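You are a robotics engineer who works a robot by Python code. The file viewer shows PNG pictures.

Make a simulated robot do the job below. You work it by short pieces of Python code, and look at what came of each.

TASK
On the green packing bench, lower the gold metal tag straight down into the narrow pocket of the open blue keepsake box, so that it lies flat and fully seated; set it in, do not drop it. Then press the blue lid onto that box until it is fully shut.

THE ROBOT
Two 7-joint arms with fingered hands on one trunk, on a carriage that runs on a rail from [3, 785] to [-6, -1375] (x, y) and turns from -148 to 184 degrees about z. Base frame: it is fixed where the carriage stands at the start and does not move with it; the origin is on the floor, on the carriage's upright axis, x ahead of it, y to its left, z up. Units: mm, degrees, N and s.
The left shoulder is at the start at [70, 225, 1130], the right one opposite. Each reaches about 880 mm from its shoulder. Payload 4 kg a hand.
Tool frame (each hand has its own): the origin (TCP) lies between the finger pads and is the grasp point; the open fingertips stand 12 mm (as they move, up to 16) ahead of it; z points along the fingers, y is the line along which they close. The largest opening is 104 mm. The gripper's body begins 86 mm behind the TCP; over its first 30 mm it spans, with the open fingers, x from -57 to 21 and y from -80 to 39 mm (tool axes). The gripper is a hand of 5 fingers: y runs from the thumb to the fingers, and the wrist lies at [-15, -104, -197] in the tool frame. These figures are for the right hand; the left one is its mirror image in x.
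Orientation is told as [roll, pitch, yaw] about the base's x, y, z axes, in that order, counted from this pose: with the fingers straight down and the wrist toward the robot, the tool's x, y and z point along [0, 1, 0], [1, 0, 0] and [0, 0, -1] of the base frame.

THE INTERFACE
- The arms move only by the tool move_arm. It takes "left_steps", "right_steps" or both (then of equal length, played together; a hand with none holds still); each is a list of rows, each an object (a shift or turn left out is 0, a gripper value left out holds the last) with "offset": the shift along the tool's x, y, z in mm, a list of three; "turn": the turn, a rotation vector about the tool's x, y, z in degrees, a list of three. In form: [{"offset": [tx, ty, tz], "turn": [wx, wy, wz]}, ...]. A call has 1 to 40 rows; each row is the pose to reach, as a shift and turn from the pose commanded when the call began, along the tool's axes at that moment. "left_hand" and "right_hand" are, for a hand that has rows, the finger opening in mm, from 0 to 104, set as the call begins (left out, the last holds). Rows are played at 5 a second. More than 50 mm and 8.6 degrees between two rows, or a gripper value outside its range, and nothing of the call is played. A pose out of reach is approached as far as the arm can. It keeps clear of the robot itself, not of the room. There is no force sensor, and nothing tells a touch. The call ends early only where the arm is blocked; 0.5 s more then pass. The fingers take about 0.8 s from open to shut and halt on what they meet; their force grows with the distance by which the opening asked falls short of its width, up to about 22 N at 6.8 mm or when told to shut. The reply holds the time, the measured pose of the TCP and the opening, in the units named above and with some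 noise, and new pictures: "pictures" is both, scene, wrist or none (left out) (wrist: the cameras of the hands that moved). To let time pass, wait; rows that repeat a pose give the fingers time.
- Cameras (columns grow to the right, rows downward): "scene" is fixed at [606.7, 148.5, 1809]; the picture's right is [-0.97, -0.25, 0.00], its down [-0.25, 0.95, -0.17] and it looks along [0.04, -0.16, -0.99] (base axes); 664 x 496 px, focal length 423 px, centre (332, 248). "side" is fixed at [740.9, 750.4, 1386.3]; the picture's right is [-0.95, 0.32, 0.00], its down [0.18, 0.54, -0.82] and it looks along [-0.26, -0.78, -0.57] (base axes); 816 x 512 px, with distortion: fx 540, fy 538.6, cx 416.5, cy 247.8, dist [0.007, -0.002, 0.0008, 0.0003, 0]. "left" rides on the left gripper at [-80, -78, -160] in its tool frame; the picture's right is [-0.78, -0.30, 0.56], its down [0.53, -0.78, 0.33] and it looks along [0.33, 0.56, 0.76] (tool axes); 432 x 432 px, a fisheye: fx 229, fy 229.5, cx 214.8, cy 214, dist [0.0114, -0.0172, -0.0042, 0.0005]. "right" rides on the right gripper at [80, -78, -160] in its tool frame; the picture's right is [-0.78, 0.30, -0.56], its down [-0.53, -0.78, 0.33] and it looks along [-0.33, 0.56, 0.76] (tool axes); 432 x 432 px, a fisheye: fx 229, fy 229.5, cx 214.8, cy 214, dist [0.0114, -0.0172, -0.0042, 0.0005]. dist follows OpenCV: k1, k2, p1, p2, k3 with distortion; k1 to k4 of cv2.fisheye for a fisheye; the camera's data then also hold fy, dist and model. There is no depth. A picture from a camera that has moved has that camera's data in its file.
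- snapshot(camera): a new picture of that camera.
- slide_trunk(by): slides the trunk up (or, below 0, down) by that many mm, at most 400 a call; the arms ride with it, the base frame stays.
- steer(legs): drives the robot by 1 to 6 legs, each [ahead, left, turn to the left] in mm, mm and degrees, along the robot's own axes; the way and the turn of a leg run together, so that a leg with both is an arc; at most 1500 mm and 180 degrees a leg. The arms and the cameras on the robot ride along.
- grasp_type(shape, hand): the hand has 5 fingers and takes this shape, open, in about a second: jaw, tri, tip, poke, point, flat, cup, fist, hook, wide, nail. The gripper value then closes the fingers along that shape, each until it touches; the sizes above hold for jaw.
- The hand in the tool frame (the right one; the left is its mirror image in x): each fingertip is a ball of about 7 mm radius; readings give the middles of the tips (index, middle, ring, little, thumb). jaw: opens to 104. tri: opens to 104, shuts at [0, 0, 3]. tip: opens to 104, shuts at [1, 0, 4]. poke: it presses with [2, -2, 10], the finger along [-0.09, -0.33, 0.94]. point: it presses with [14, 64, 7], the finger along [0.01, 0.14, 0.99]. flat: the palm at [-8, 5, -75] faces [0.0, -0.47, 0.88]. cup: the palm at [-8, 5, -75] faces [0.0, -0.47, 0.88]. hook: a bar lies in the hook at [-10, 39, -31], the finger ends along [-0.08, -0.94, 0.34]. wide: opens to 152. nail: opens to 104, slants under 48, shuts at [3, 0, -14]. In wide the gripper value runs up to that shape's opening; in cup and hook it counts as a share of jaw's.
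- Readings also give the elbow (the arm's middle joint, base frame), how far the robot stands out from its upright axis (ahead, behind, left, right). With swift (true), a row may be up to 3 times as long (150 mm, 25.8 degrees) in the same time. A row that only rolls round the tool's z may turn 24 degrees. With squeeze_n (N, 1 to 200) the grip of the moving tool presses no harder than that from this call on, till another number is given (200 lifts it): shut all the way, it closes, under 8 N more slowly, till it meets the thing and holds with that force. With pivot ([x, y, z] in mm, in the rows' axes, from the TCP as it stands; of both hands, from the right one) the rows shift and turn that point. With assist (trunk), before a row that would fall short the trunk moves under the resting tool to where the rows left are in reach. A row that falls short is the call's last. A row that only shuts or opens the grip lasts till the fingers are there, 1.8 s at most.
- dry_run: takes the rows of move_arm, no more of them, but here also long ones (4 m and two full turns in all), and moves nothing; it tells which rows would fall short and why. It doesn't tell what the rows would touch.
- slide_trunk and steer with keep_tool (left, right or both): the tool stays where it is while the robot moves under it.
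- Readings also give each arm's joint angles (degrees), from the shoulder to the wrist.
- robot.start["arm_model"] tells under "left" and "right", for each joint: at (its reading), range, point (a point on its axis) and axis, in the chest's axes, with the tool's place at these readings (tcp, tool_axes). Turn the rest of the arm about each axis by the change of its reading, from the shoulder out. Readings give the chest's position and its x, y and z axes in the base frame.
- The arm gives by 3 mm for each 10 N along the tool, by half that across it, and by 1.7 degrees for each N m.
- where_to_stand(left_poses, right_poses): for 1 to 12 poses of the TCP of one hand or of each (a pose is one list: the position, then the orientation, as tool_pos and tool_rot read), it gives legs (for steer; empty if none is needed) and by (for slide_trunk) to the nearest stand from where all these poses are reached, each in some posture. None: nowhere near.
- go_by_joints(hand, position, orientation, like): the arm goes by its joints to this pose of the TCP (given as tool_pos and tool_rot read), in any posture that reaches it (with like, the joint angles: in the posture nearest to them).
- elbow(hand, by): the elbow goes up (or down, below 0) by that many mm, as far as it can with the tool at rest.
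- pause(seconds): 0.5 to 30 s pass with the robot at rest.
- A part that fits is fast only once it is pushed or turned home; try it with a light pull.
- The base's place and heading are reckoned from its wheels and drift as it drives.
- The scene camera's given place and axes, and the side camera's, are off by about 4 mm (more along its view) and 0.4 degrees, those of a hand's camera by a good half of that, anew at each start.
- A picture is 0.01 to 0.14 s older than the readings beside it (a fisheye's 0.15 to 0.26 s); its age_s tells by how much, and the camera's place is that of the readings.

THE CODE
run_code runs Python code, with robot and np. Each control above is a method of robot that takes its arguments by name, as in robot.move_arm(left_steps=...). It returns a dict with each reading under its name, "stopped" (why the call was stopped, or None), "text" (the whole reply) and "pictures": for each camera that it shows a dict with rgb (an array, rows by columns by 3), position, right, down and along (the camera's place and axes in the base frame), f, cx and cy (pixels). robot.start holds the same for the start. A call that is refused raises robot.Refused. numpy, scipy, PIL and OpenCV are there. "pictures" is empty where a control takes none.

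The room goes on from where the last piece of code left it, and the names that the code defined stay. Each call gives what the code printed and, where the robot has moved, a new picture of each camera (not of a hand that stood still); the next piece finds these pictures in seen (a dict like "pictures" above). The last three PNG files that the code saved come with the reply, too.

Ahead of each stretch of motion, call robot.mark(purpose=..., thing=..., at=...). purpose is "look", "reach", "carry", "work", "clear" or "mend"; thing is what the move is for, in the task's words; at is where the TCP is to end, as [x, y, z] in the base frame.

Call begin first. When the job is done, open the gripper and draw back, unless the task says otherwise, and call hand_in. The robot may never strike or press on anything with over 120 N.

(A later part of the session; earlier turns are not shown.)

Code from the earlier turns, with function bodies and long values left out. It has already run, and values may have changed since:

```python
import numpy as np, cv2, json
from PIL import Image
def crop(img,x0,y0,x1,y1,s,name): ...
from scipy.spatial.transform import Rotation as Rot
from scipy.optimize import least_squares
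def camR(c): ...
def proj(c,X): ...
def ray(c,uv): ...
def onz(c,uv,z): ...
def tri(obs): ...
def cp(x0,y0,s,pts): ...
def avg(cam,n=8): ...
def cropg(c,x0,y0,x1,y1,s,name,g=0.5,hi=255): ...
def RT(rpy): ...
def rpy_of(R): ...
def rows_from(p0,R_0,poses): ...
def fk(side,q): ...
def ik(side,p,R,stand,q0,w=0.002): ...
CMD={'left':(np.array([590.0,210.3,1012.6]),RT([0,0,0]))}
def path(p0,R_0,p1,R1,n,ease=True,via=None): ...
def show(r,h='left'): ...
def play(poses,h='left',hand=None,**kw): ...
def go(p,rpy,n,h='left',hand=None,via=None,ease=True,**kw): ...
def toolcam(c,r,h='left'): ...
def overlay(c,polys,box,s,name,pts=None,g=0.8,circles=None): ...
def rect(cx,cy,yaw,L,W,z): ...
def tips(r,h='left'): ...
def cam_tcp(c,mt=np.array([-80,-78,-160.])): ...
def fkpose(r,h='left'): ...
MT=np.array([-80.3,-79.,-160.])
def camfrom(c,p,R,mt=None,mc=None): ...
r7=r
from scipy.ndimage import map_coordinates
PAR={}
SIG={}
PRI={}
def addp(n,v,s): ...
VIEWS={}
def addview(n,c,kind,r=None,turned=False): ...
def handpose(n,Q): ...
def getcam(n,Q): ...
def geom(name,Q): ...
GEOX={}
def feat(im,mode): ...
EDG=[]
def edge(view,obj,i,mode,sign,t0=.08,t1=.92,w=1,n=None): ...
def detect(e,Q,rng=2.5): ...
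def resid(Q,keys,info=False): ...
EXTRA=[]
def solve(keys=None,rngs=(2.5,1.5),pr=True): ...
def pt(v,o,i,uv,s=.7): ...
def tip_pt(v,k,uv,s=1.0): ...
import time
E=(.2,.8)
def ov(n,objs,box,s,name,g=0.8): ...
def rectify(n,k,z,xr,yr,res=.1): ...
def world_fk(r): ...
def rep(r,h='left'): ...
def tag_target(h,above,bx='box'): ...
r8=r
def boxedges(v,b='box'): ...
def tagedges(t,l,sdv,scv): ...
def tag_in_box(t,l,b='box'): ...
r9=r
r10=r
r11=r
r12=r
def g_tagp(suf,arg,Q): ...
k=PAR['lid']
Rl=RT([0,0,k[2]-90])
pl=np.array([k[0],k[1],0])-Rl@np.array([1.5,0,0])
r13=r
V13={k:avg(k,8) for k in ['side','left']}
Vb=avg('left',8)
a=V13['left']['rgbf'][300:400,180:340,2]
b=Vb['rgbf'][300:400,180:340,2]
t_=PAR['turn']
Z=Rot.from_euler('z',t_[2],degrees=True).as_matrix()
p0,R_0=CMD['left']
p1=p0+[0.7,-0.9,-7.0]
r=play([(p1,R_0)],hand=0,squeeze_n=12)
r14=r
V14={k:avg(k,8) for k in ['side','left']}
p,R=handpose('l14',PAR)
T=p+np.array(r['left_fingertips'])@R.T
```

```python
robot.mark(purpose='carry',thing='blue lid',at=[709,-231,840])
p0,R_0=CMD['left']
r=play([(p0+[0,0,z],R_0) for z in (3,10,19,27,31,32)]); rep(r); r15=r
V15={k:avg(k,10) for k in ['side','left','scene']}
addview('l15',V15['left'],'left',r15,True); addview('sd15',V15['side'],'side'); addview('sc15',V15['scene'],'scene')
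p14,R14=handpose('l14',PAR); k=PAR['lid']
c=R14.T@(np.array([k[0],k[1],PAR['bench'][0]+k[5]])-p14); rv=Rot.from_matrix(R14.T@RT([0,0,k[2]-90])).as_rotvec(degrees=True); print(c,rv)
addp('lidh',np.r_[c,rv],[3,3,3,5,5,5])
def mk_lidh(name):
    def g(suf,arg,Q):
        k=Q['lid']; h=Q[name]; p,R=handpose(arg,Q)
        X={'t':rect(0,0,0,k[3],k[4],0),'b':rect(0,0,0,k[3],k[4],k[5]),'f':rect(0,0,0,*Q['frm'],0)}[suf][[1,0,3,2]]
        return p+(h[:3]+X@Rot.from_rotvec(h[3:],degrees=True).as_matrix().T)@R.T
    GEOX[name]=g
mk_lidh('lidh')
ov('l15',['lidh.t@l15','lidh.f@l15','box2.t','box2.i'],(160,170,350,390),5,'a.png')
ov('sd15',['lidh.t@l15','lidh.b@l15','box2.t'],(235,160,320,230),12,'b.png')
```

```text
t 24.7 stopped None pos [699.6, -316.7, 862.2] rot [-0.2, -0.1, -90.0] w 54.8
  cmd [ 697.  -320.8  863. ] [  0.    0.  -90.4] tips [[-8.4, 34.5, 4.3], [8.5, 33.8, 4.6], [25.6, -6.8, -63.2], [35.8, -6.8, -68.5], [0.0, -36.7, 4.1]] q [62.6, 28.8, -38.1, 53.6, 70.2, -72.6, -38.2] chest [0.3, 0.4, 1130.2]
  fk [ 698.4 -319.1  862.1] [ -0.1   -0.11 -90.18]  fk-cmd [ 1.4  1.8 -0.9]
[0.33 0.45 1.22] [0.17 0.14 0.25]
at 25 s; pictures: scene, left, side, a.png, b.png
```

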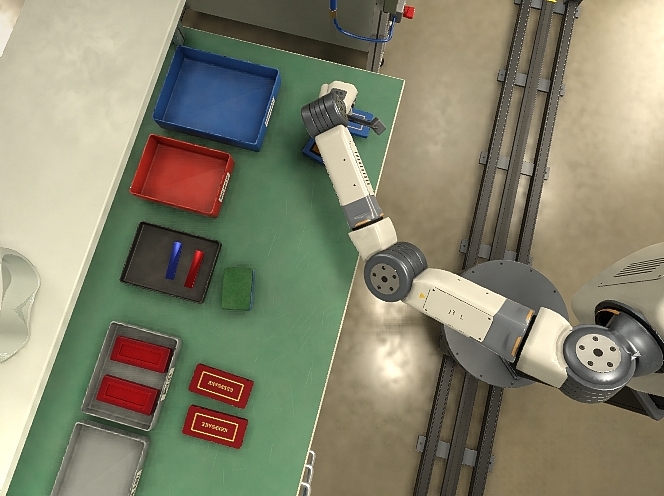

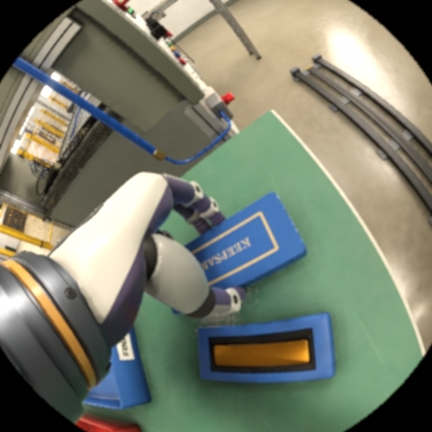

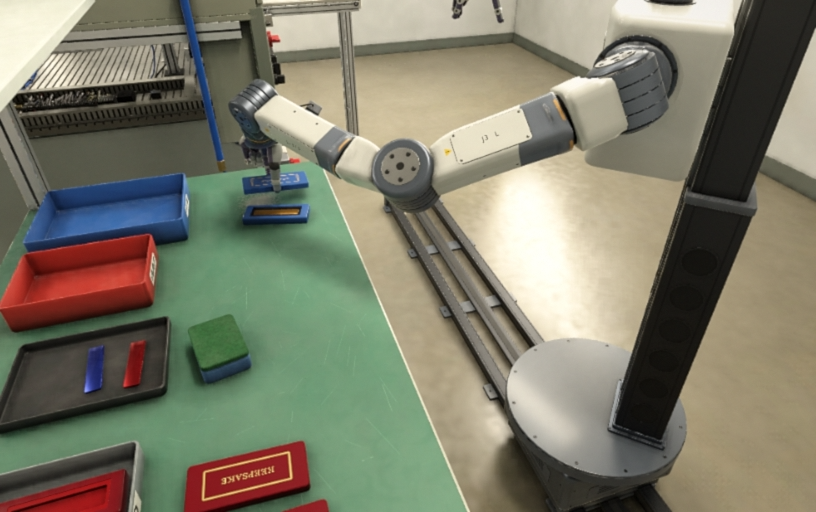

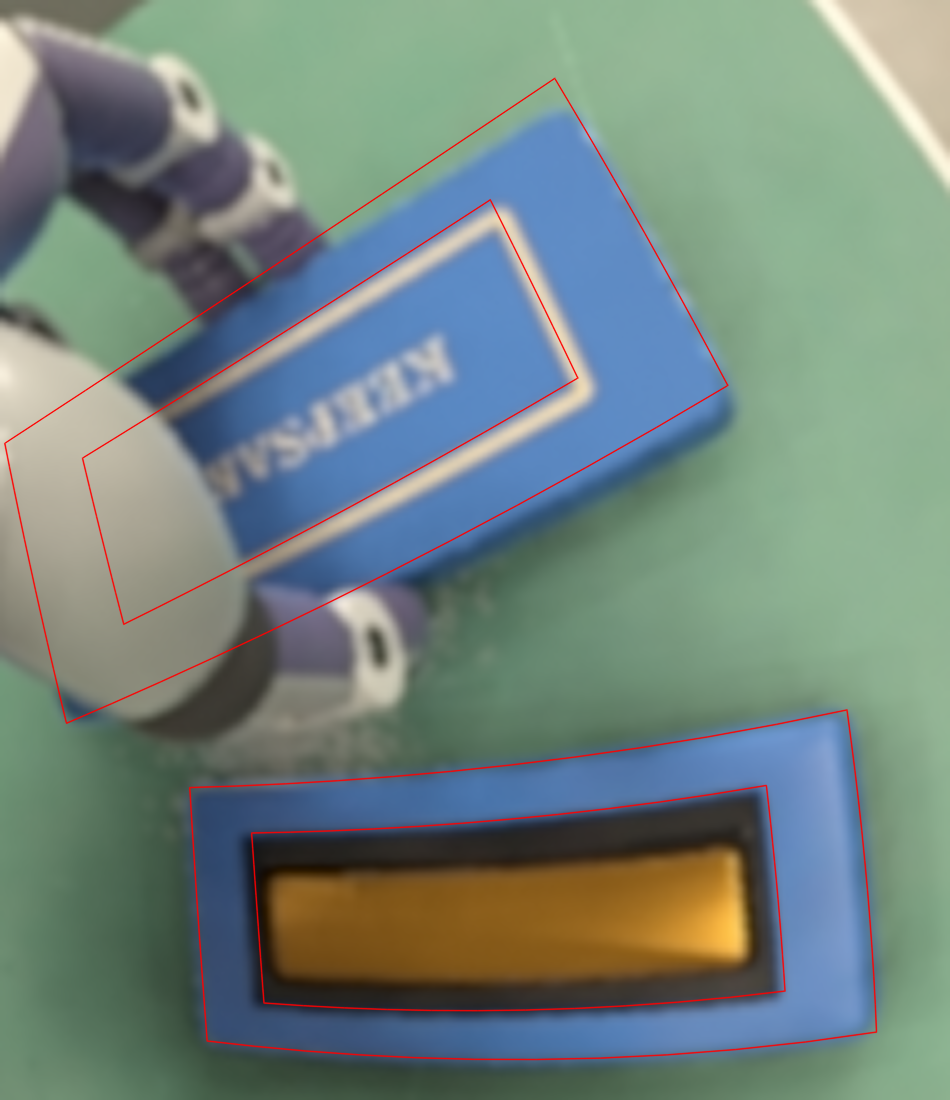

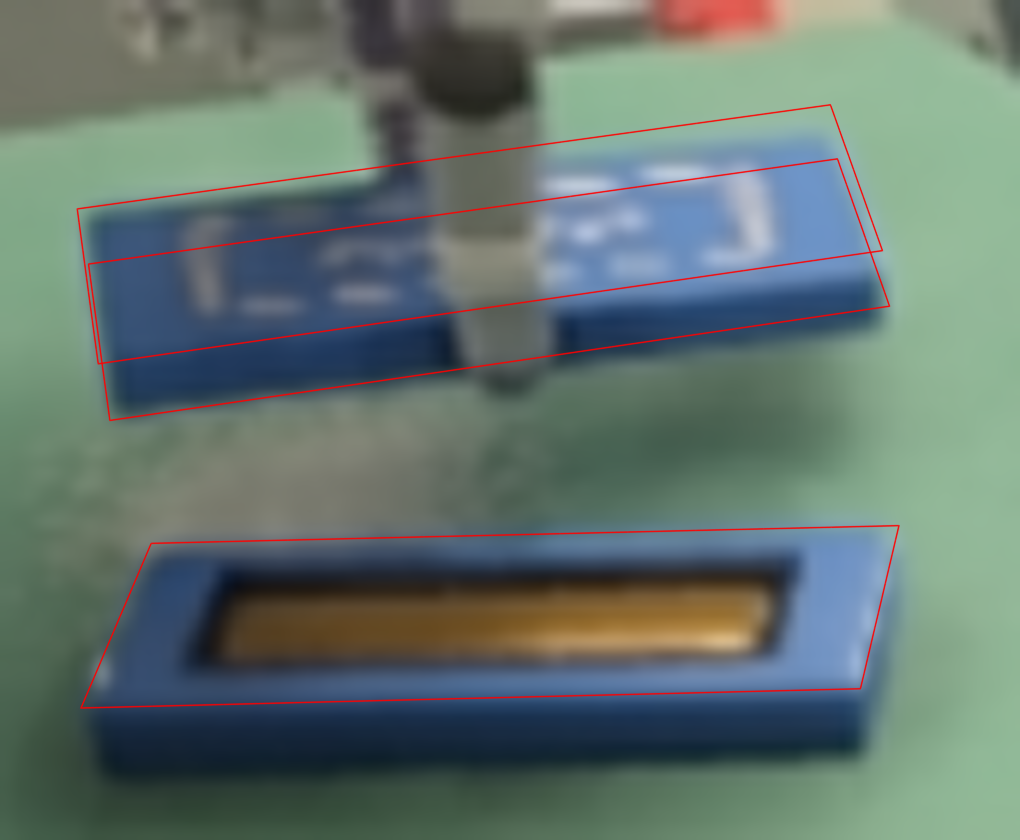

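```python
_feat=feat
def feat(im,mode):
    if mode=='y': return .299*im[...,0]+.587*im[...,1]+.114*im[...,2]
    return _feat(im,mode)
def fullbox(v,b='box2'):
    for i in range(4):
        rg=(.12,.88) if i%2==0 else (.05,.95)
        edge(v,b+'.i',i,'y',1,*rg); edge(v,'pkt.t',i,'y',-1,*rg,w=.5)
    edge(v,b+'.t',0,'bg',-1,.12,.88,w=.3);edge(v,b+'.t',3,'bg',-1,.05,.95,w=.3); edge(v,b+'.t',1,'bg',-1,.05,.95,w=.3); edge(v,b+'.b',2,'bg',-1,.12,.88,w=.3)
def lidedges(n,l,sdv=None):
    f=n+'.f@'+l; t=n+'.t@'+l; b=n+'.b@'+l
    edge(l,f,2,'y',0,.2,.8); edge(l,f,1,'y',0,.3,.92); edge(l,f,3,'y',0,.08,.65)
    edge(l,t,2,'bg',-1,.12,.85,w=.3); edge(l,t,1,'bg',-1,.62,.95,w=.3); edge(l,t,3,'y',-1,.05,.4,w=.5)
    if sdv:
        edge(sdv,t,0,'bg',-1,*E,w=.5); edge(sdv,t,2,'bg',-1,*E,w=.5); edge(sdv,f,0,'y',0,*E); edge(sdv,f,2,'y',0,*E)
        for a,b_ in [(.05,.38),(.62,.95)]:
            edge(sdv,t,3,'y',-1,a,b_,w=.7 if a<.5 else .3); edge(sdv,t,1,'bg',-1,a*.8,b_,w=.5) if a>.5 else edge(sdv,t,1,'bg',-1,a,.3,w=.5)
for e in EDG:
    if e['mode']=='bg': e['w']=min(e['w'],.35)
    if e['obj'] in('box.i','box2.i','lid.f') or e['obj']=='pkt.t':
        e['mode']='y'; e['fix']=False
    else: e['fix']=True
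fullbox('l14'); fullbox('l15'); lidedges('lidh','l15','sd15')
for a,b_ in [(.05,.38),(.62,.95)]: edge('sd15','lidh.b@l15',3,'y',1,a,b_)
PAR['lidh']=np.array([0,-1.5,1.8,0,2.5,0.2]); SIG['hl14']=np.array([.7,.7,1,.1,.1,.1]); SIG['hl15']=np.array([.7,.7,1,.1,.1,.1])
solve(keys=['lidh','hl14','hl15'],rngs=(3,2))
t=time.time(); solve(rngs=(1.5,)); print(time.time()-t)
for x in resid(PAR,[],True):
    if x[1]!='pt' and x[0][-2:] in('15',): print(x)
ov('l15',['lidh.t@l15','lidh.f@l15','box2.t','box2.i'],(160,170,350,390),5,'a.png')
ov('sd15',['lidh.t@l15','lidh.b@l15','lidh.f@l15','box2.t'],(235,160,320,230),12,'b.png')
```

```text
lidh [ 0.25 -1.45  0.94  1.67  2.48  0.57] +- [0.23 0.39 0.75 0.64 0.5  0.33]
hl14 [ 0.06 -0.86 -0.24 -0.02 -0.02  0.  ] +- [0.24 0.14 0.45 0.1  0.1  0.08]
hl15 [-0.41 -0.15 -1.96 -0.04  0.02  0.05] +- [0.24 0.17 0.56 0.1  0.1  0.08]
scene [0.65 0.36 6.39 0.13 0.05 0.03] +- [2.59 2.55 2.51 0.14 0.16 0.13]
side [ 0.14 -0.09 -3.27 -0.08 -0.07 -0.15] +- [1.75 2.18 2.36 0.13 0.13 0.13]
left [-0.2   0.05 -0.54 -0.07  0.19  0.12] +- [0.64 0.65 0.95 0.13 0.15 0.13]
right [ 0.44 -0.25  0.85  0.03 -0.03 -0.  ] +- [1.84 1.83 2.   0.19 0.19 0.19]
turn [ 0.    0.28 -0.31] +- [1.23 1.7  0.16]
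bench [819.52] +- [0.86]
box [ 709.46 -230.04  -15.9   126.98   54.88   14.11] +- [1.33 1.57 0.18 0.53 0.31 0.34]
ins [98.9  35.55] +- [0.33 0.16]
lid [ 697.81 -319.5    -0.42  133.98   61.74   10.73] +- [1.48 1.69 0.19 0.67 0.4  0.31]
frm [94.62 35.1 ] +- [0.36 0.23]
tag0 [667.67 346.66  27.81  88.98  20.35   0.65] +- [0.7  0.57 0.22 0.35 0.16 0.83]
tagh [-0.86 -1.66 -6.44 -3.12  5.84 -0.79] +- [0.53 0.57 0.85 1.16 0.74 0.53]
hl1 [-0.01  0.   -0.    0.    0.    0.  ] +- [0.45 0.45 0.45 0.06 0.06 0.06]
hl2 [ 0.37  0.12  0.41  0.   -0.01  0.  ] +- [0.35 0.33 0.46 0.06 0.06 0.06]
hl3 [-0.27 -0.3   0.02 -0.    0.    0.  ] +- [0.34 0.33 0.42 0.06 0.06 0.06]
hl4 [-0.08  0.13 -0.08 -0.    0.    0.  ] +- [0.33 0.33 0.42 0.06 0.06 0.06]
hl7 [-0.48  0.13 -0.31 -0.    0.   -0.02] +- [0.27 0.29 0.36 0.06 0.06 0.06]
hl8 [ 0.09  0.11  0.04  0.01 -0.01 -0.02] +- [0.24 0.26 0.33 0.06 0.06 0.06]
tagh8 [-0.95 -1.04 -6.86 -3.53  7.19 -0.94] +- [0.52 0.53 0.8  1.06 0.68 0.46]
hl9 [ 0.37 -0.26  0.12 -0.    0.01  0.01] +- [0.26 0.27 0.37 0.06 0.06 0.06]
tagh9 [-0.93 -1.26 -6.69 -3.88  7.28 -1.24] +- [0.52 0.52 0.8  1.05 0.75 0.48]
hl10 [ 0.03 -0.09  0.15 -0.   -0.   -0.  ] +- [0.25 0.26 0.38 0.06 0.06 0.06]
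tagh10 [-0.79 -1.13 -6.81 -4.15  6.57 -1.78] +- [0.53 0.53 0.82 1.14 0.88 0.55]
hl12 [-0.25 -0.19 -0.05 -0.    0.    0.01] +- [0.3  0.3  0.37 0.06 0.06 0.05]
hl11 [ 0.32  0.68 -0.18 -0.    0.    0.01] +- [0.27 0.33 0.42 0.06 0.06 0.06]
box2 [ 709.43 -230.08  -16.  ] +- [1.34 1.56 0.18]
tagp [ 0.3   1.18 -1.5  -0.33  0.   -0.35] +- [0.22 0.13 0.39 1.12 0.36 0.14]
hl13 [ 0.6   0.54  3.    0.09 -0.17 -0.01] +- [0.33 0.32 0.5  0.33 0.25 0.11]
hl14 [ 0.11 -0.68  0.38 -0.01 -0.02 -0.01] +- [0.36 0.32 0.54 0.1  0.1  0.08]
hl15 [-0.39  0.   -1.31 -0.03  0.02  0.03] +- [0.34 0.32 0.6  0.1  0.1  0.08]
lidh [ 0.31 -1.21  1.48  1.61  2.38  0.57] +- [0.58 0.63 1.08 0.7  0.51 0.37]
104.51880860328674
('l15', 'box2.i', 0, 6, np.float64(0.16), np.float64(0.09))
('l15', 'pkt.t', 0, 3, np.float64(0.21), np.float64(0.05))
('l15', 'box2.i', 1, 8, np.float64(0.03), np.float64(0.08))
('l15', 'pkt.t', 1, 8, np.float64(0.21), np.float64(0.23))
('l15', 'box2.i', 2, 7, np.float64(0.04), np.float64(0.06))
('l15', 'pkt.t', 2, 4, np.float64(0.11), np.float64(0.05))
('l15', 'box2.i', 3, 8, np.float64(0.14), np.float64(0.07))
('l15', 'pkt.t', 3, 7, np.float64(0.11), np.float64(0.08))
('l15', 'box2.t', 0, 8, np.float64(-0.6), np.float64(0.07))
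('l15', 'box2.t', 3, 8, np.float64(-0.36), np.float64(0.06))
('l15', 'box2.t', 1, 8, np.float64(0.68), np.float64(0.27))
('l15', 'box2.b', 2, 8, np.float64(0.02), np.float64(0.05))
('l15', 'lidh.f@l15', 2, 5, np.float64(-0.02), np.float64(0.05))
('l15', 'lidh.f@l15', 1, 8, np.float64(0.02), np.float64(0.0))
('l15', 'lidh.f@l15', 3, 8, np.float64(0.11), np.float64(0.04))
('l15', 'lidh.t@l15', 2, 8, np.float64(0.2), np.float64(0.06))
('l15', 'lidh.t@l15', 1, 8, np.float64(-0.78), np.float64(0.06))
('l15', 'lidh.t@l15', 3, 8, np.float64(-0.55), np.float64(0.11))
('sd15', 'lidh.t@l15', 0, 2, np.float64(-0.22), np.float64(0.05))
('sd15', 'lidh.t@l15', 2, 2, np.float64(-0.31), np.float64(0.0))
('sd15', 'lidh.f@l15', 0, 2, np.float64(0.12), np.float64(0.05))
('sd15', 'lidh.f@l15', 2, 2, np.float64(0.13), np.float64(0.1))
('sd15', 'lidh.t@l15', 3, 5, np.float64(0.06), np.float64(0.1))
('sd15', 'lidh.t@l15', 1, 4, np.float64(-0.04), np.float64(0.09))
('sd15', 'lidh.t@l15', 3, 3, np.float64(-0.07), np.float64(0.26))
('sd15', 'lidh.t@l15', 1, 7, np.float64(0.44), np.float64(0.25))
('sd15', 'lidh.b@l15', 3, 5, np.float64(-0.02), np.float64(0.04))
('sd15', 'lidh.b@l15', 3, 5, np.float64(0.01), np.float64(0.08))
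at 25 s; pictures: a.png, b.png
```

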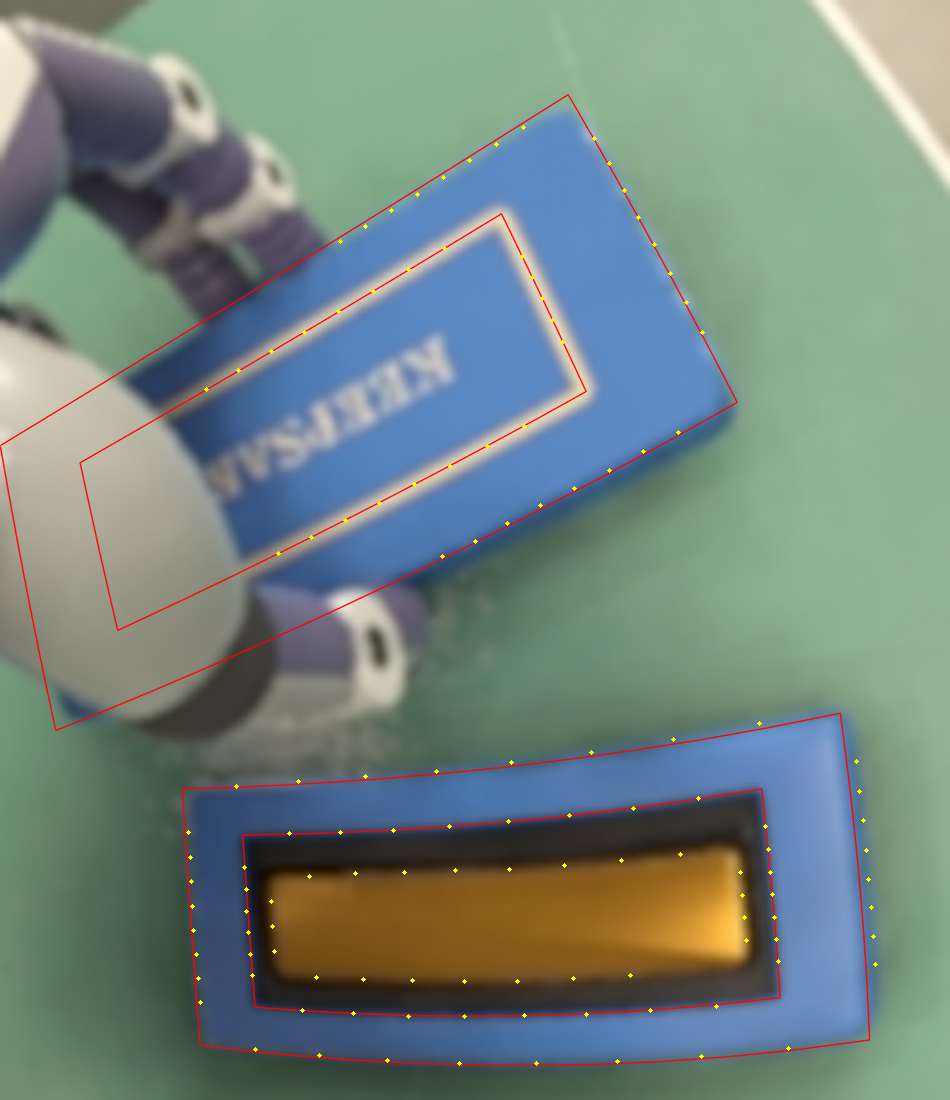

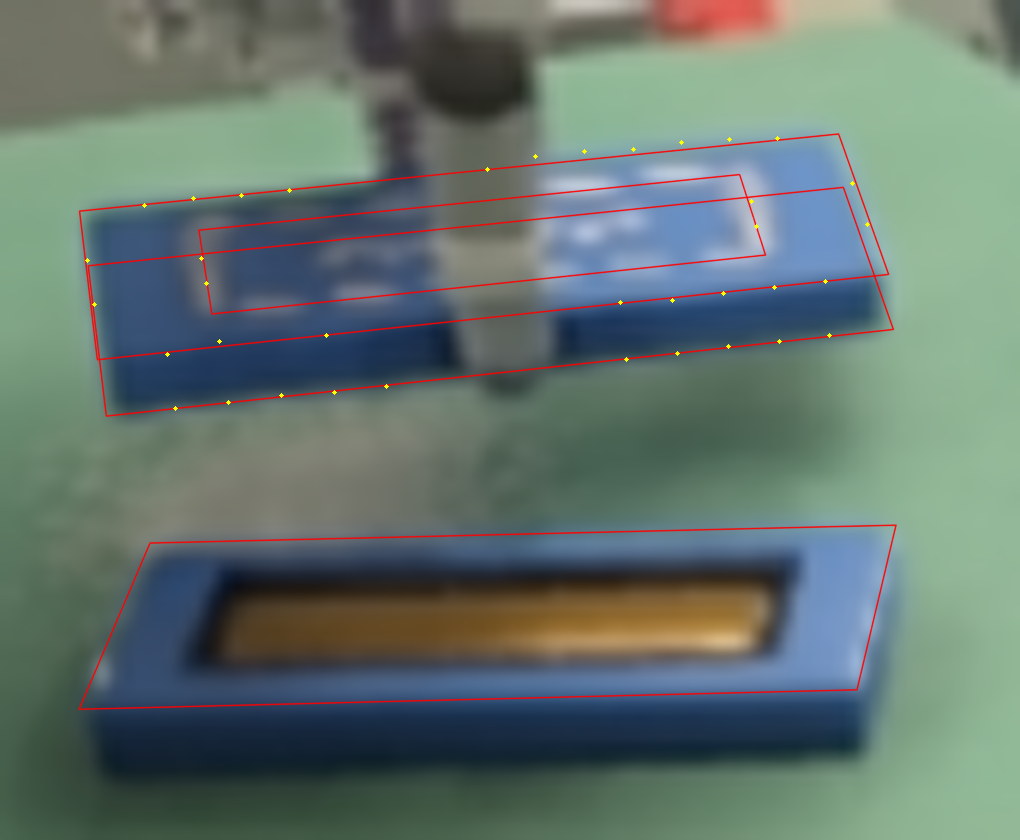

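```python
p,R=world_fk(r15); CMD['left']=(p+[-.35,-.1,.3],R)
def lid_target(h,above,b='box2'):
    k=PAR[b]; R=RT([0,0,k[2]-90])@Rot.from_rotvec(h[3:],degrees=True).as_matrix().T
    c=np.array([k[0],k[1],PAR['bench'][0]+PAR['box'][5]+above+PAR['lid'][5]]); return c-R@h[:3],R
pT,RTg=lid_target(PAR['lidh'],5); print(CMD['left'][0],pT,rpy_of(RTg))
p0,R_0=CMD['left']; rv=Rot.from_matrix(R_0.T@RTg).as_rotvec()
poses=[]
for s,zs in zip([.06,.22,.45,.68,.87,.97,1,1,1],[0,0,0,.03,.15,.45,.8,.97,1]):
    poses.append((np.r_[p0[:2]+(pT-p0)[:2]*s,p0[2]+(pT[2]-p0[2])*zs],R_0@Rot.from_rotvec(rv*s).as_matrix()))
r=play(poses); rep(r); r16=r
V16={k:avg(k,10) for k in ['side','left','scene']}
addview('l16',V16['left'],'left',r16,True); addview('sd16',V16['side'],'side'); addview('sc16',V16['scene'],'scene')
ov('l16',['lidh.t@l16','lidh.f@l16','box2.t','box2.b'],(160,170,330,330),6,'a.png')
ov('sd16',['lidh.t@l16','lidh.b@l16','box2.t','box2.b'],(235,180,320,230),12,'b.png')
cropg(V16['left'],160,170,330,330,6,'c.png',0.6)
```

```text
[ 698.02 -318.8   862.41] [ 708.89 -231.14  850.88] [  -2.39   -1.59 -105.39]
t 26.9 stopped None pos [709.8, -229.9, 852.0] rot [-2.3, -1.4, -105.2] w 54.8
  cmd [ 708.9 -231.1  850.9] [  -2.4   -1.6 -105.4] tips [[-8.6, 33.5, 3.9], [9.7, 34.0, 5.0], [25.0, -3.8, -66.0], [36.5, -6.1, -71.0], [0.0, -36.7, 4.1]] q [59.1, 35.9, -33.1, 52.1, 81.6, -83.3, -59.9] chest [0.4, 0.4, 1130.2]
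  fk [ 708.3 -232.2  850.5] [  -2.34   -1.3  -105.4 ]  fk-cmd [-0.6 -1.  -0.4]
at 27 s; pictures: scene, left, side, a.png, b.png, c.png
```

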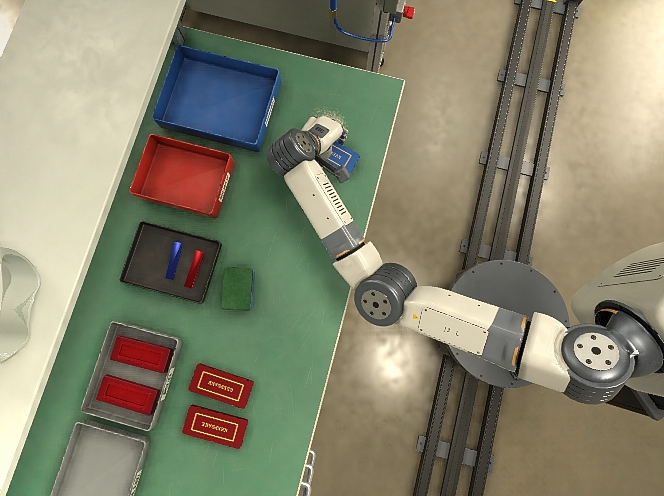

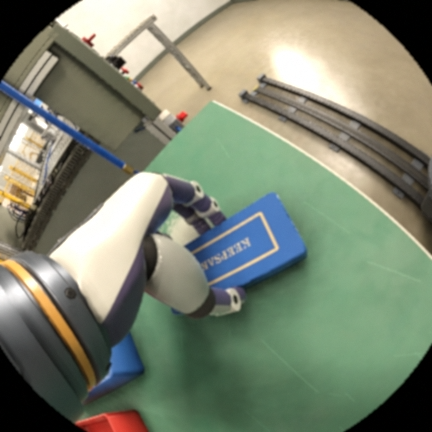

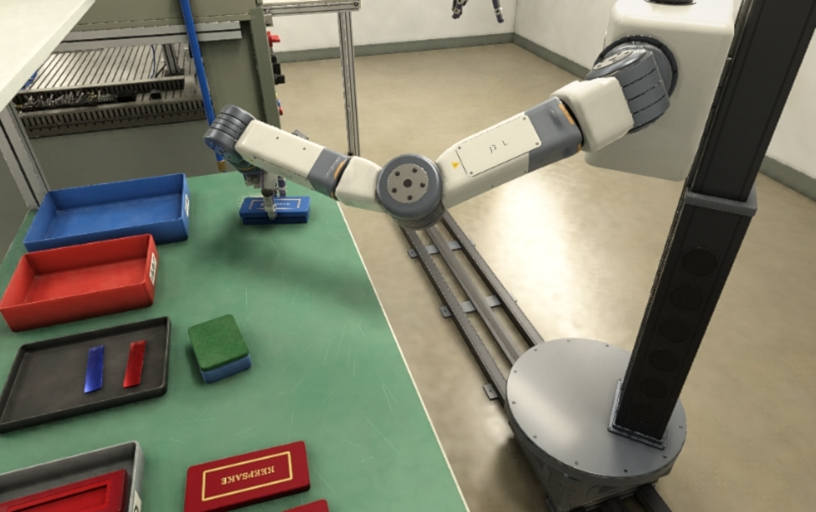

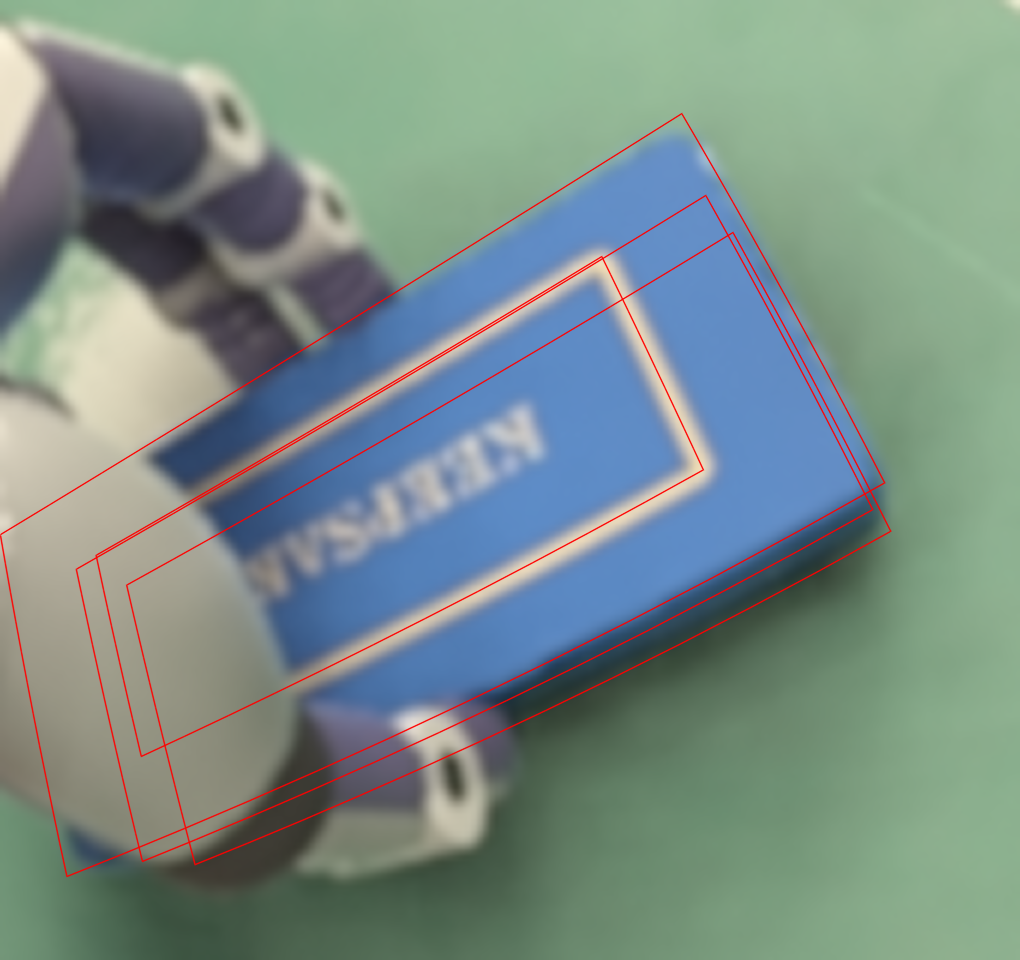

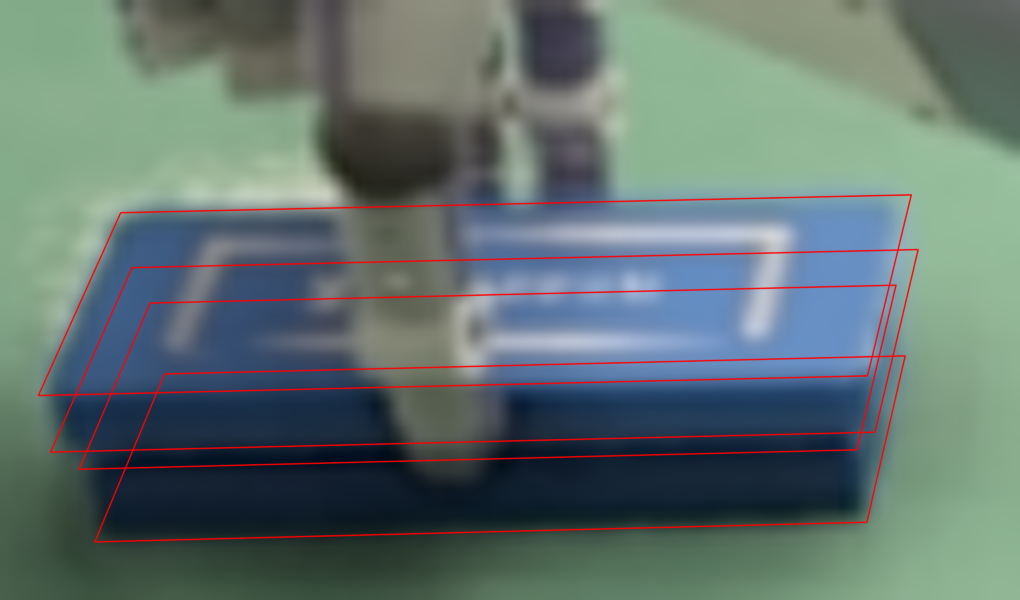

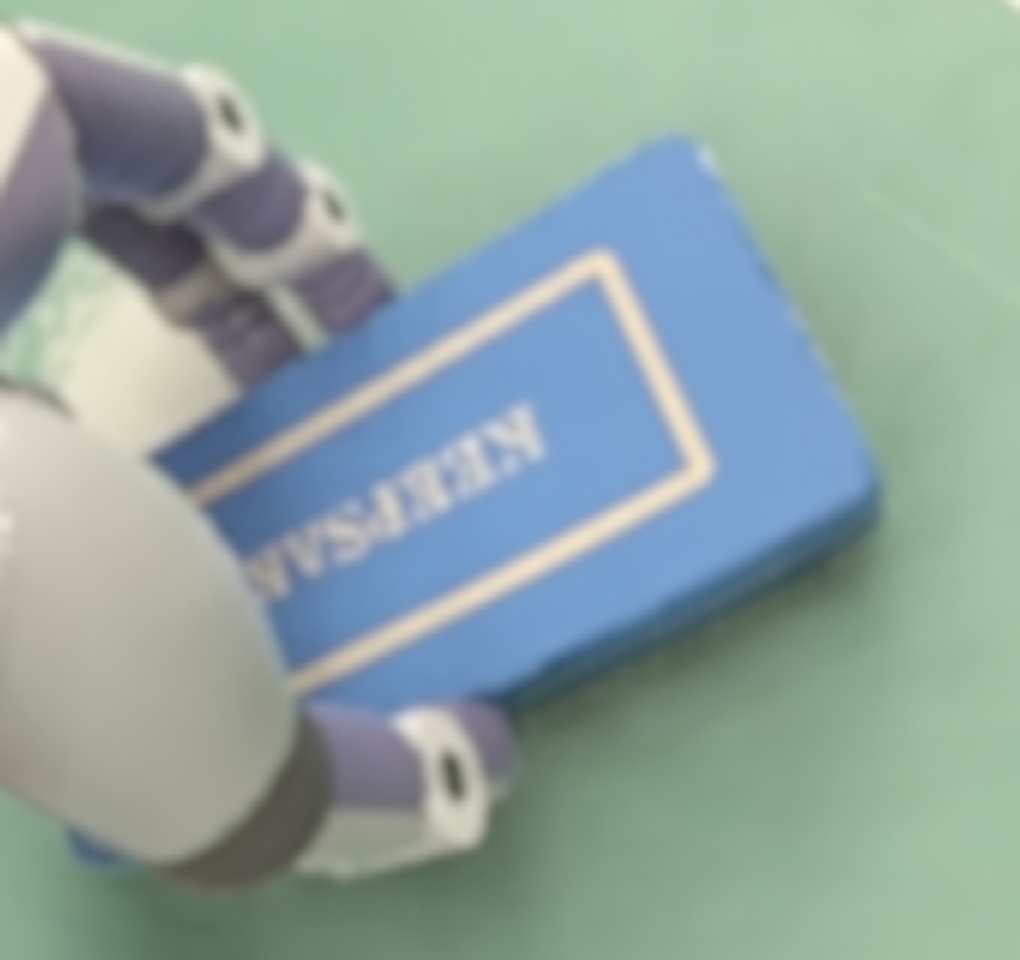

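```python
from scipy.ndimage import gaussian_filter
def bench_img(n,res=.5):
    im,xs,ys=rectify(n,[0,0,0],PAR['bench'][0],(540,820),(-480,20),res); return im,xs,ys
outs=[]
for n in ['l8','l16','l12']:
    im,xs,ys=bench_img(n); y=feat(im,'y'); hp=gaussian_filter(y,1.5)-gaussian_filter(y,10)
    outs.append(np.clip(128+hp*18,0,255).astype(np.uint8))
Image.fromarray(np.hstack(outs)).save('a.png')
```

```text
at 27 s; pictures: a.png
```

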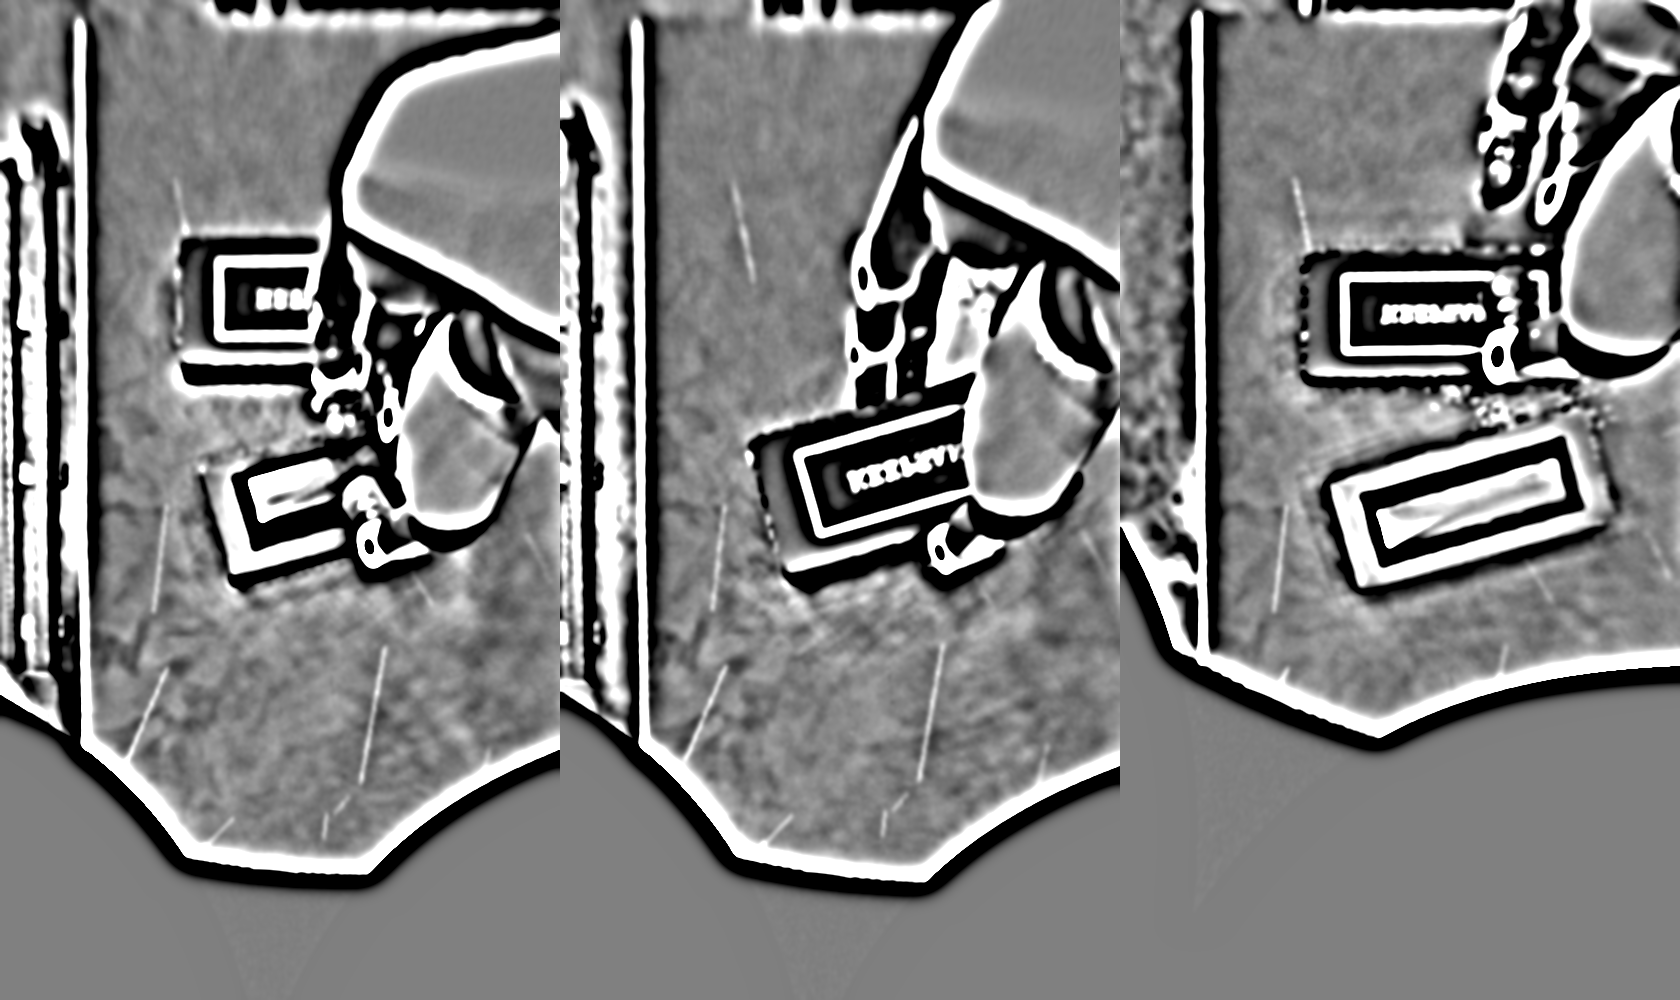

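```python
def hp_of(n):
    v=VIEWS[n]
    if 'hp' not in v:
        y=np.log(feat(v['c']['rgbf'],'y')+10); v['hp']=(gaussian_filter(y,.8)-gaussian_filter(y,4))*100
    return v['hp']
def grid(x0,x1,y0,y1,st=.8):
    X,Y=np.meshgrid(np.arange(x0,x1,st),np.arange(y0,y1,st)); return np.stack([X.ravel(),Y.ravel()],1)
PATCH=[(grid(610,630,-234,-166),1),(grid(603,630,-154,-116),1),(grid(712,740,-164,-82),1),(grid(695,720,-88,-64),1),(grid(640,790,-165,-100,1.2),.5),(grid(582,590,-420,-230,1.5),.05)]
def samp(n,Q,G):
    U=proj(getcam(n,Q),np.c_[G,np.full(len(G),Q['bench'][0])])-.5
    return map_coordinates(hp_of(n),[U[:,1],U[:,0]],order=1,mode='nearest')
def relocate(n,ref,sig=[.8,.8,1,.12,.12,.12]):
    refs=[samp(ref,PAR,G) for G,w in PATCH]
    def f(x):
        Q=dict(PAR); Q['h'+n]=x
        return np.concatenate([(samp(n,Q,G)-a)*w/2 for (G,w),a in zip(PATCH,refs)]+[x/np.array(sig)])
    def jac(x):
        return np.stack([(f(x+np.eye(6)[i]*h)-f(x-np.eye(6)[i]*h))/(2*h) for i,h in enumerate([.2,.2,.2,.05,.05,.05])],1)
    s=least_squares(f,np.zeros(6),jac=jac); Q=dict(PAR); Q['h'+n]=s.x
    p,R=handpose(n,Q); print(n,'from',ref,np.round(s.x,2),'->',np.round(p,2),np.round(rpy_of(R),2),'cost',round(np.sum(f(np.zeros(6))**2)),round(2*s.cost)); return s.x
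xs_=[relocate('l16',ref) for ref in ['l7','l8','l9','l10','l11']]
print('check',PAR['hl8'],PAR['hl7']); relocate('l8','l9'); relocate('l7','l9')
PAR['hl16']=np.mean(xs_,0); PRI['hl16']=PAR['hl16'].copy(); SIG['hl16']=np.array([.15,.2,.3,.04,.04,.04])
for e in EDG: e['fix']=True
addp('lidh16',PAR['lidh'],[3,3,3,5,5,5]); mk_lidh('lidh16'); EXTRA.append(lambda Q:(Q['lidh16']-Q['lidh'])/[.3,.3,.3,.5,.7,.4])
lidedges('lidh16','l16','sd16')
edge('sc16','lidh16.f@l16',2,'y',0,*E); edge('sc16','lidh16.f@l16',1,'y',0,.6,.92); edge('sc16','lidh16.t@l16',2,'bg',-1,.1,.6,w=.3)
solve(keys=['lidh','lidh16','hl15','hl16'],rngs=(2,1.5))
def lid_in_box(n,l,b='box2'):
    k=PAR[b]; Zr=Rot.from_euler('z',-k[2],degrees=True).as_matrix()
    G=(geom(n+'.b@'+l,PAR)-[k[0],k[1],PAR['bench'][0]+PAR['box'][5]])@Zr.T
    d=(G[0]+G[1]-G[2]-G[3])/2; e=(G[0]-G[1]-G[2]+G[3])/2
    print(G,'centre',G.mean(0),'yaw %.2f far-end-up %.2f left-side-up %.2f'%(np.degrees(np.arctan2(d[1],d[0])),np.degrees(np.arctan2(d[2],d[0])),np.degrees(np.arctan2(e[2],e[1])))); return G
G=lid_in_box('lidh16','l16')
for x in resid(PAR,[],True):
    if x[1]!='pt' and x[0][-2:] in('16',): print(x)
ov('sc16',['lidh16.t@l16','lidh16.f@l16'],(310,130,370,185),18,'b.png')
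ov('sd16',['lidh16.t@l16','lidh16.f@l16','box2.b'],(235,180,320,230),12,'a.png')
```

```text
l16 from l7 [ 0.98  1.17  0.67  0.02 -0.11 -0.02] -> [ 709.29 -230.99  851.15] [  -2.24   -1.26 -105.43] cost 1763 734
l16 from l8 [ 0.84  1.04  0.55  0.03 -0.07  0.07] -> [ 709.16 -231.12  851.03] [  -2.28   -1.26 -105.33] cost 1516 722
l16 from l9 [ 0.92  0.58 -0.85  0.07 -0.08 -0.03] -> [ 709.23 -231.58  849.63] [  -2.28   -1.22 -105.44] cost 1467 686
l16 from l10 [ 1.01  1.1   0.52  0.07 -0.08  0.08] -> [ 709.32 -231.06  851.  ] [  -2.29   -1.21 -105.32] cost 1828 763
l16 from l11 [ 0.96  0.84  0.37  0.06 -0.07 -0.01] -> [ 709.28 -231.32  850.85] [  -2.29   -1.23 -105.42] cost 1770 669
check [ 0.09  0.11  0.04  0.01 -0.01 -0.02] [-0.48  0.13 -0.31 -0.    0.   -0.02]
l8 from l9 [ 0.19 -0.12 -1.29  0.03  0.02 -0.07] -> [ 709.18 -232.49  834.47] [  -5.31   -0.12 -106.71] cost 490 382
l7 from l9 [-0.54 -0.71 -1.98  0.04  0.01 -0.03] -> [ 721.28 -216.96  877.55] [   0.09   -0.16 -106.18] cost 1127 621
lidh [ 0.3  -1.24  1.45  1.45  2.46  0.53] +- [0.19 0.27 0.5  0.51 0.42 0.27]
lidh16 [ 0.26 -1.29  1.47  1.35  2.63  0.53] +- [0.19 0.27 0.5  0.54 0.46 0.27]
hl15 [-0.39 -0.   -1.29 -0.03  0.02  0.03] +- [0.21 0.15 0.42 0.1  0.1  0.08]
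hl16 [ 0.89  0.87  0.36  0.05 -0.08  0.02] +- [0.14 0.2  0.28 0.04 0.04 0.04]
[[ 67.33  31.     5.47]
 [ 67.4  -30.74   5.35]
 [-66.58 -30.88   4.49]
 [-66.64  30.85   4.61]] centre [0.38 0.06 4.98] yaw 0.06 far-end-up 0.37 left-side-up 0.11
('l16', 'lidh16.f@l16', 2, 5, np.float64(-0.07), np.float64(0.05))
('l16', 'lidh16.f@l16', 1, 8, np.float64(-0.04), np.float64(0.05))
('l16', 'lidh16.f@l16', 3, 8, np.float64(0.12), np.float64(0.05))
('l16', 'lidh16.t@l16', 2, 8, np.float64(0.1), np.float64(0.1))
('l16', 'lidh16.t@l16', 1, 8, np.float64(-0.94), np.float64(0.08))
('l16', 'lidh16.t@l16', 3, 8, np.float64(-0.26), np.float64(0.18))
('sd16', 'lidh16.t@l16', 0, 2, np.float64(-0.61), np.float64(0.0))
('sd16', 'lidh16.t@l16', 2, 2, np.float64(0.9), np.float64(0.3))
('sd16', 'lidh16.f@l16', 0, 2, np.float64(0.09), np.float64(0.0))
('sd16', 'lidh16.f@l16', 2, 2, np.float64(-0.05), np.float64(0.05))
('sd16', 'lidh16.t@l16', 3, 5, np.float64(0.01), np.float64(0.0))
('sd16', 'lidh16.t@l16', 1, 4, np.float64(0.19), np.float64(0.12))
('sd16', 'lidh16.t@l16', 3, 5, np.float64(-0.03), np.float64(0.1))
('sd16', 'lidh16.t@l16', 1, 7, np.float64(0.54), np.float64(0.21))
('sc16', 'lidh16.f@l16', 2, 2, np.float64(0.0), np.float64(0.0))
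('sc16', 'lidh16.f@l16', 1, 3, np.float64(0.3), np.float64(0.0))
('sc16', 'lidh16.t@l16', 2, 3, np.float64(0.4), np.float64(0.08))
at 27 s; pictures: b.png, a.png
```

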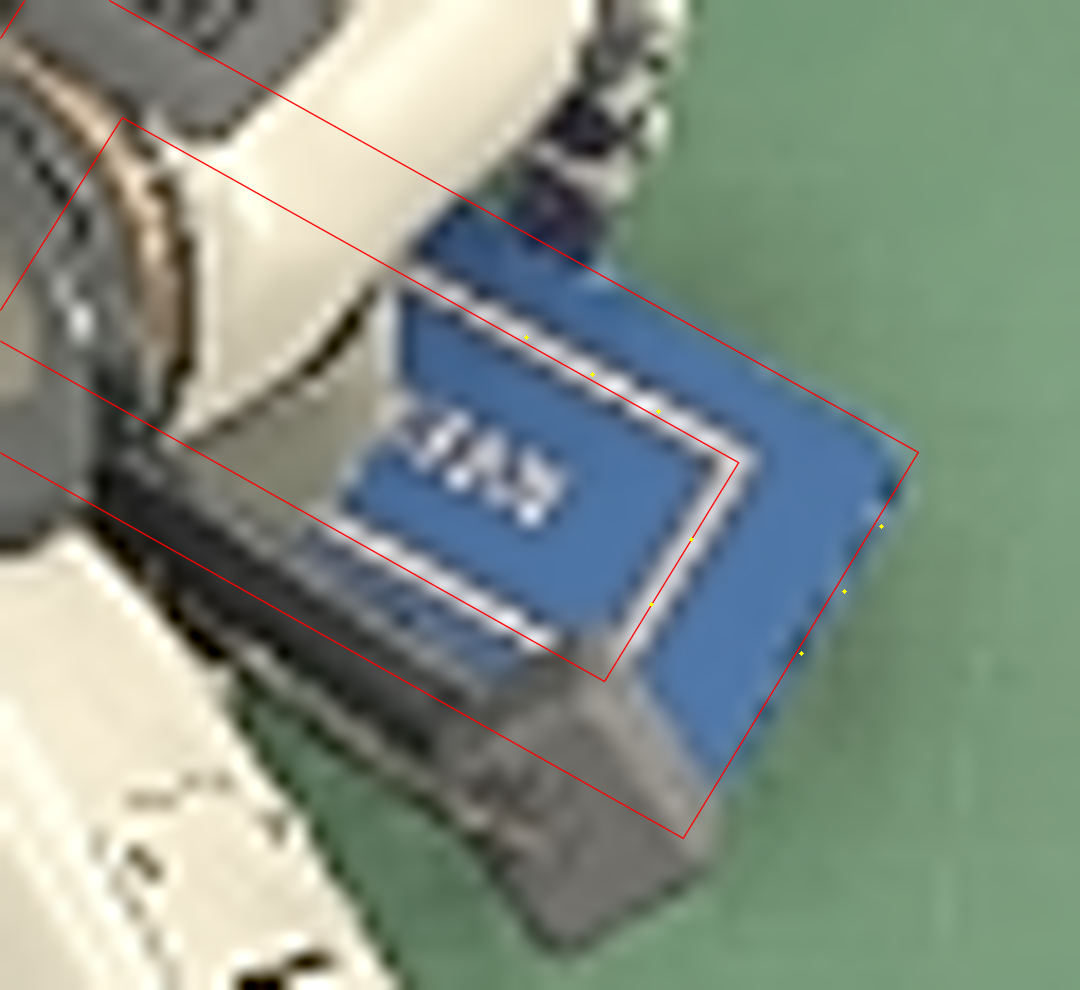

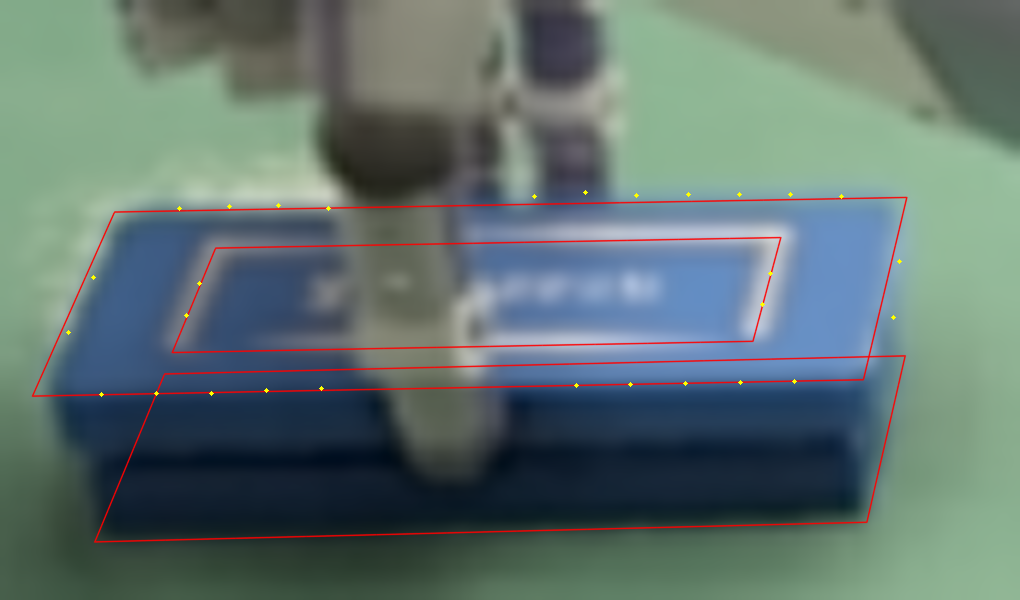

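```python
Zb=Rot.from_euler('z',PAR['box2'][2],degrees=True).as_matrix()
p0,R_0=CMD['left']; d=Zb@np.array([-0.35,0.1,0]); R1=Rot.from_rotvec(Zb@np.array([0,0.3,0]),degrees=True).as_matrix()@R_0
r=play([(p0+d+[0,0,-z],R1) for z in (1.5,3.5,5.2,6.6,7.7,8.2)]); rep(r); r17=r
def look(tag,r,prev):
    V={k:avg(k,8) for k in ['side','left','scene']}; l='l'+tag; n='lidh'+tag
    addview(l,V['left'],'left',r,True); addview('sd'+tag,V['side'],'side'); addview('sc'+tag,V['scene'],'scene')
    xs_=[relocate(l,ref) for ref in ['l8','l10','l11']]
    PAR['h'+l]=np.mean(xs_,0); PRI['h'+l]=PAR['h'+l].copy(); SIG['h'+l]=np.array([.15,.2,.3,.04,.04,.04])
    for e in EDG: e['fix']=True
    addp(n,PAR[prev],[1.5,1.5,2,2,2,1.5]); mk_lidh(n); lidedges(n,l,'sd'+tag)
    edge('sc'+tag,n+'.f@'+l,2,'y',0,*E); edge('sc'+tag,n+'.f@'+l,1,'y',0,.6,.92)
    solve(keys=[n,'h'+l],rngs=(3,1.5)); lid_in_box(n,l)
    ov('sd'+tag,[n+'.t@'+l,n+'.b@'+l,'box2.b'],(235,180,320,230),12,'a.png',g=.6)
    cropg(V['side'],235,180,320,230,12,'b.png',0.6)
    ov(l,[n+'.t@'+l,n+'.f@'+l,'box2.b'],(160,170,330,330),6,'c.png',g=.6)
    return V
V17=look('17',r17,'lidh16')
```

```text
t 28.1 stopped None pos [708.1, -229.3, 843.1] rot [-2.7, -1.6, -105.2] w 54.8
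  cmd [ 708.6 -230.9  842.7] [  -2.7   -1.6 -105.4] tips [[-8.6, 33.5, 3.9], [9.7, 34.0, 5.0], [25.0, -3.8, -66.0], [36.5, -6.1, -71.0], [0.0, -36.7, 4.1]] q [58.6, 35.7, -32.9, 51.3, 81.8, -82.9, -60.7] chest [0.4, 0.4, 1130.2]
  fk [ 708.5 -231.2  843.4] [  -2.65   -1.56 -105.34]  fk-cmd [-0.  -0.3  0.7]
l17 from l8 [-0.4  -0.07  0.46  0.01 -0.03 -0.02] -> [ 708.14 -231.31  843.81] [  -2.62   -1.53 -105.36] cost 797 728
l17 from l10 [-0.26  0.03  0.37  0.09 -0.05 -0.01] -> [ 708.28 -231.21  843.72] [  -2.62   -1.45 -105.36] cost 791 768
l17 from l11 [-0.29 -0.12  0.36  0.04 -0.05 -0.08] -> [ 708.25 -231.36  843.71] [  -2.61   -1.5  -105.42] cost 791 772
lidh17 [ 0.53 -0.86  2.68  1.01  2.55  0.62] +- [0.23 0.34 0.66 0.7  0.54 0.32]
hl17 [-0.32  0.02  0.27  0.05 -0.05 -0.04] +- [0.14 0.2  0.29 0.04 0.04 0.04]
[[ 66.54  30.1   -3.78]
 [ 66.51 -31.64  -3.25]
 [-67.47 -31.57  -3.11]
 [-67.43  30.17  -3.65]] centre [-0.46 -0.74 -3.45] yaw -0.03 far-end-up -0.06 left-side-up -0.50
at 28 s; pictures: scene, left, side, a.png, b.png, c.png
```

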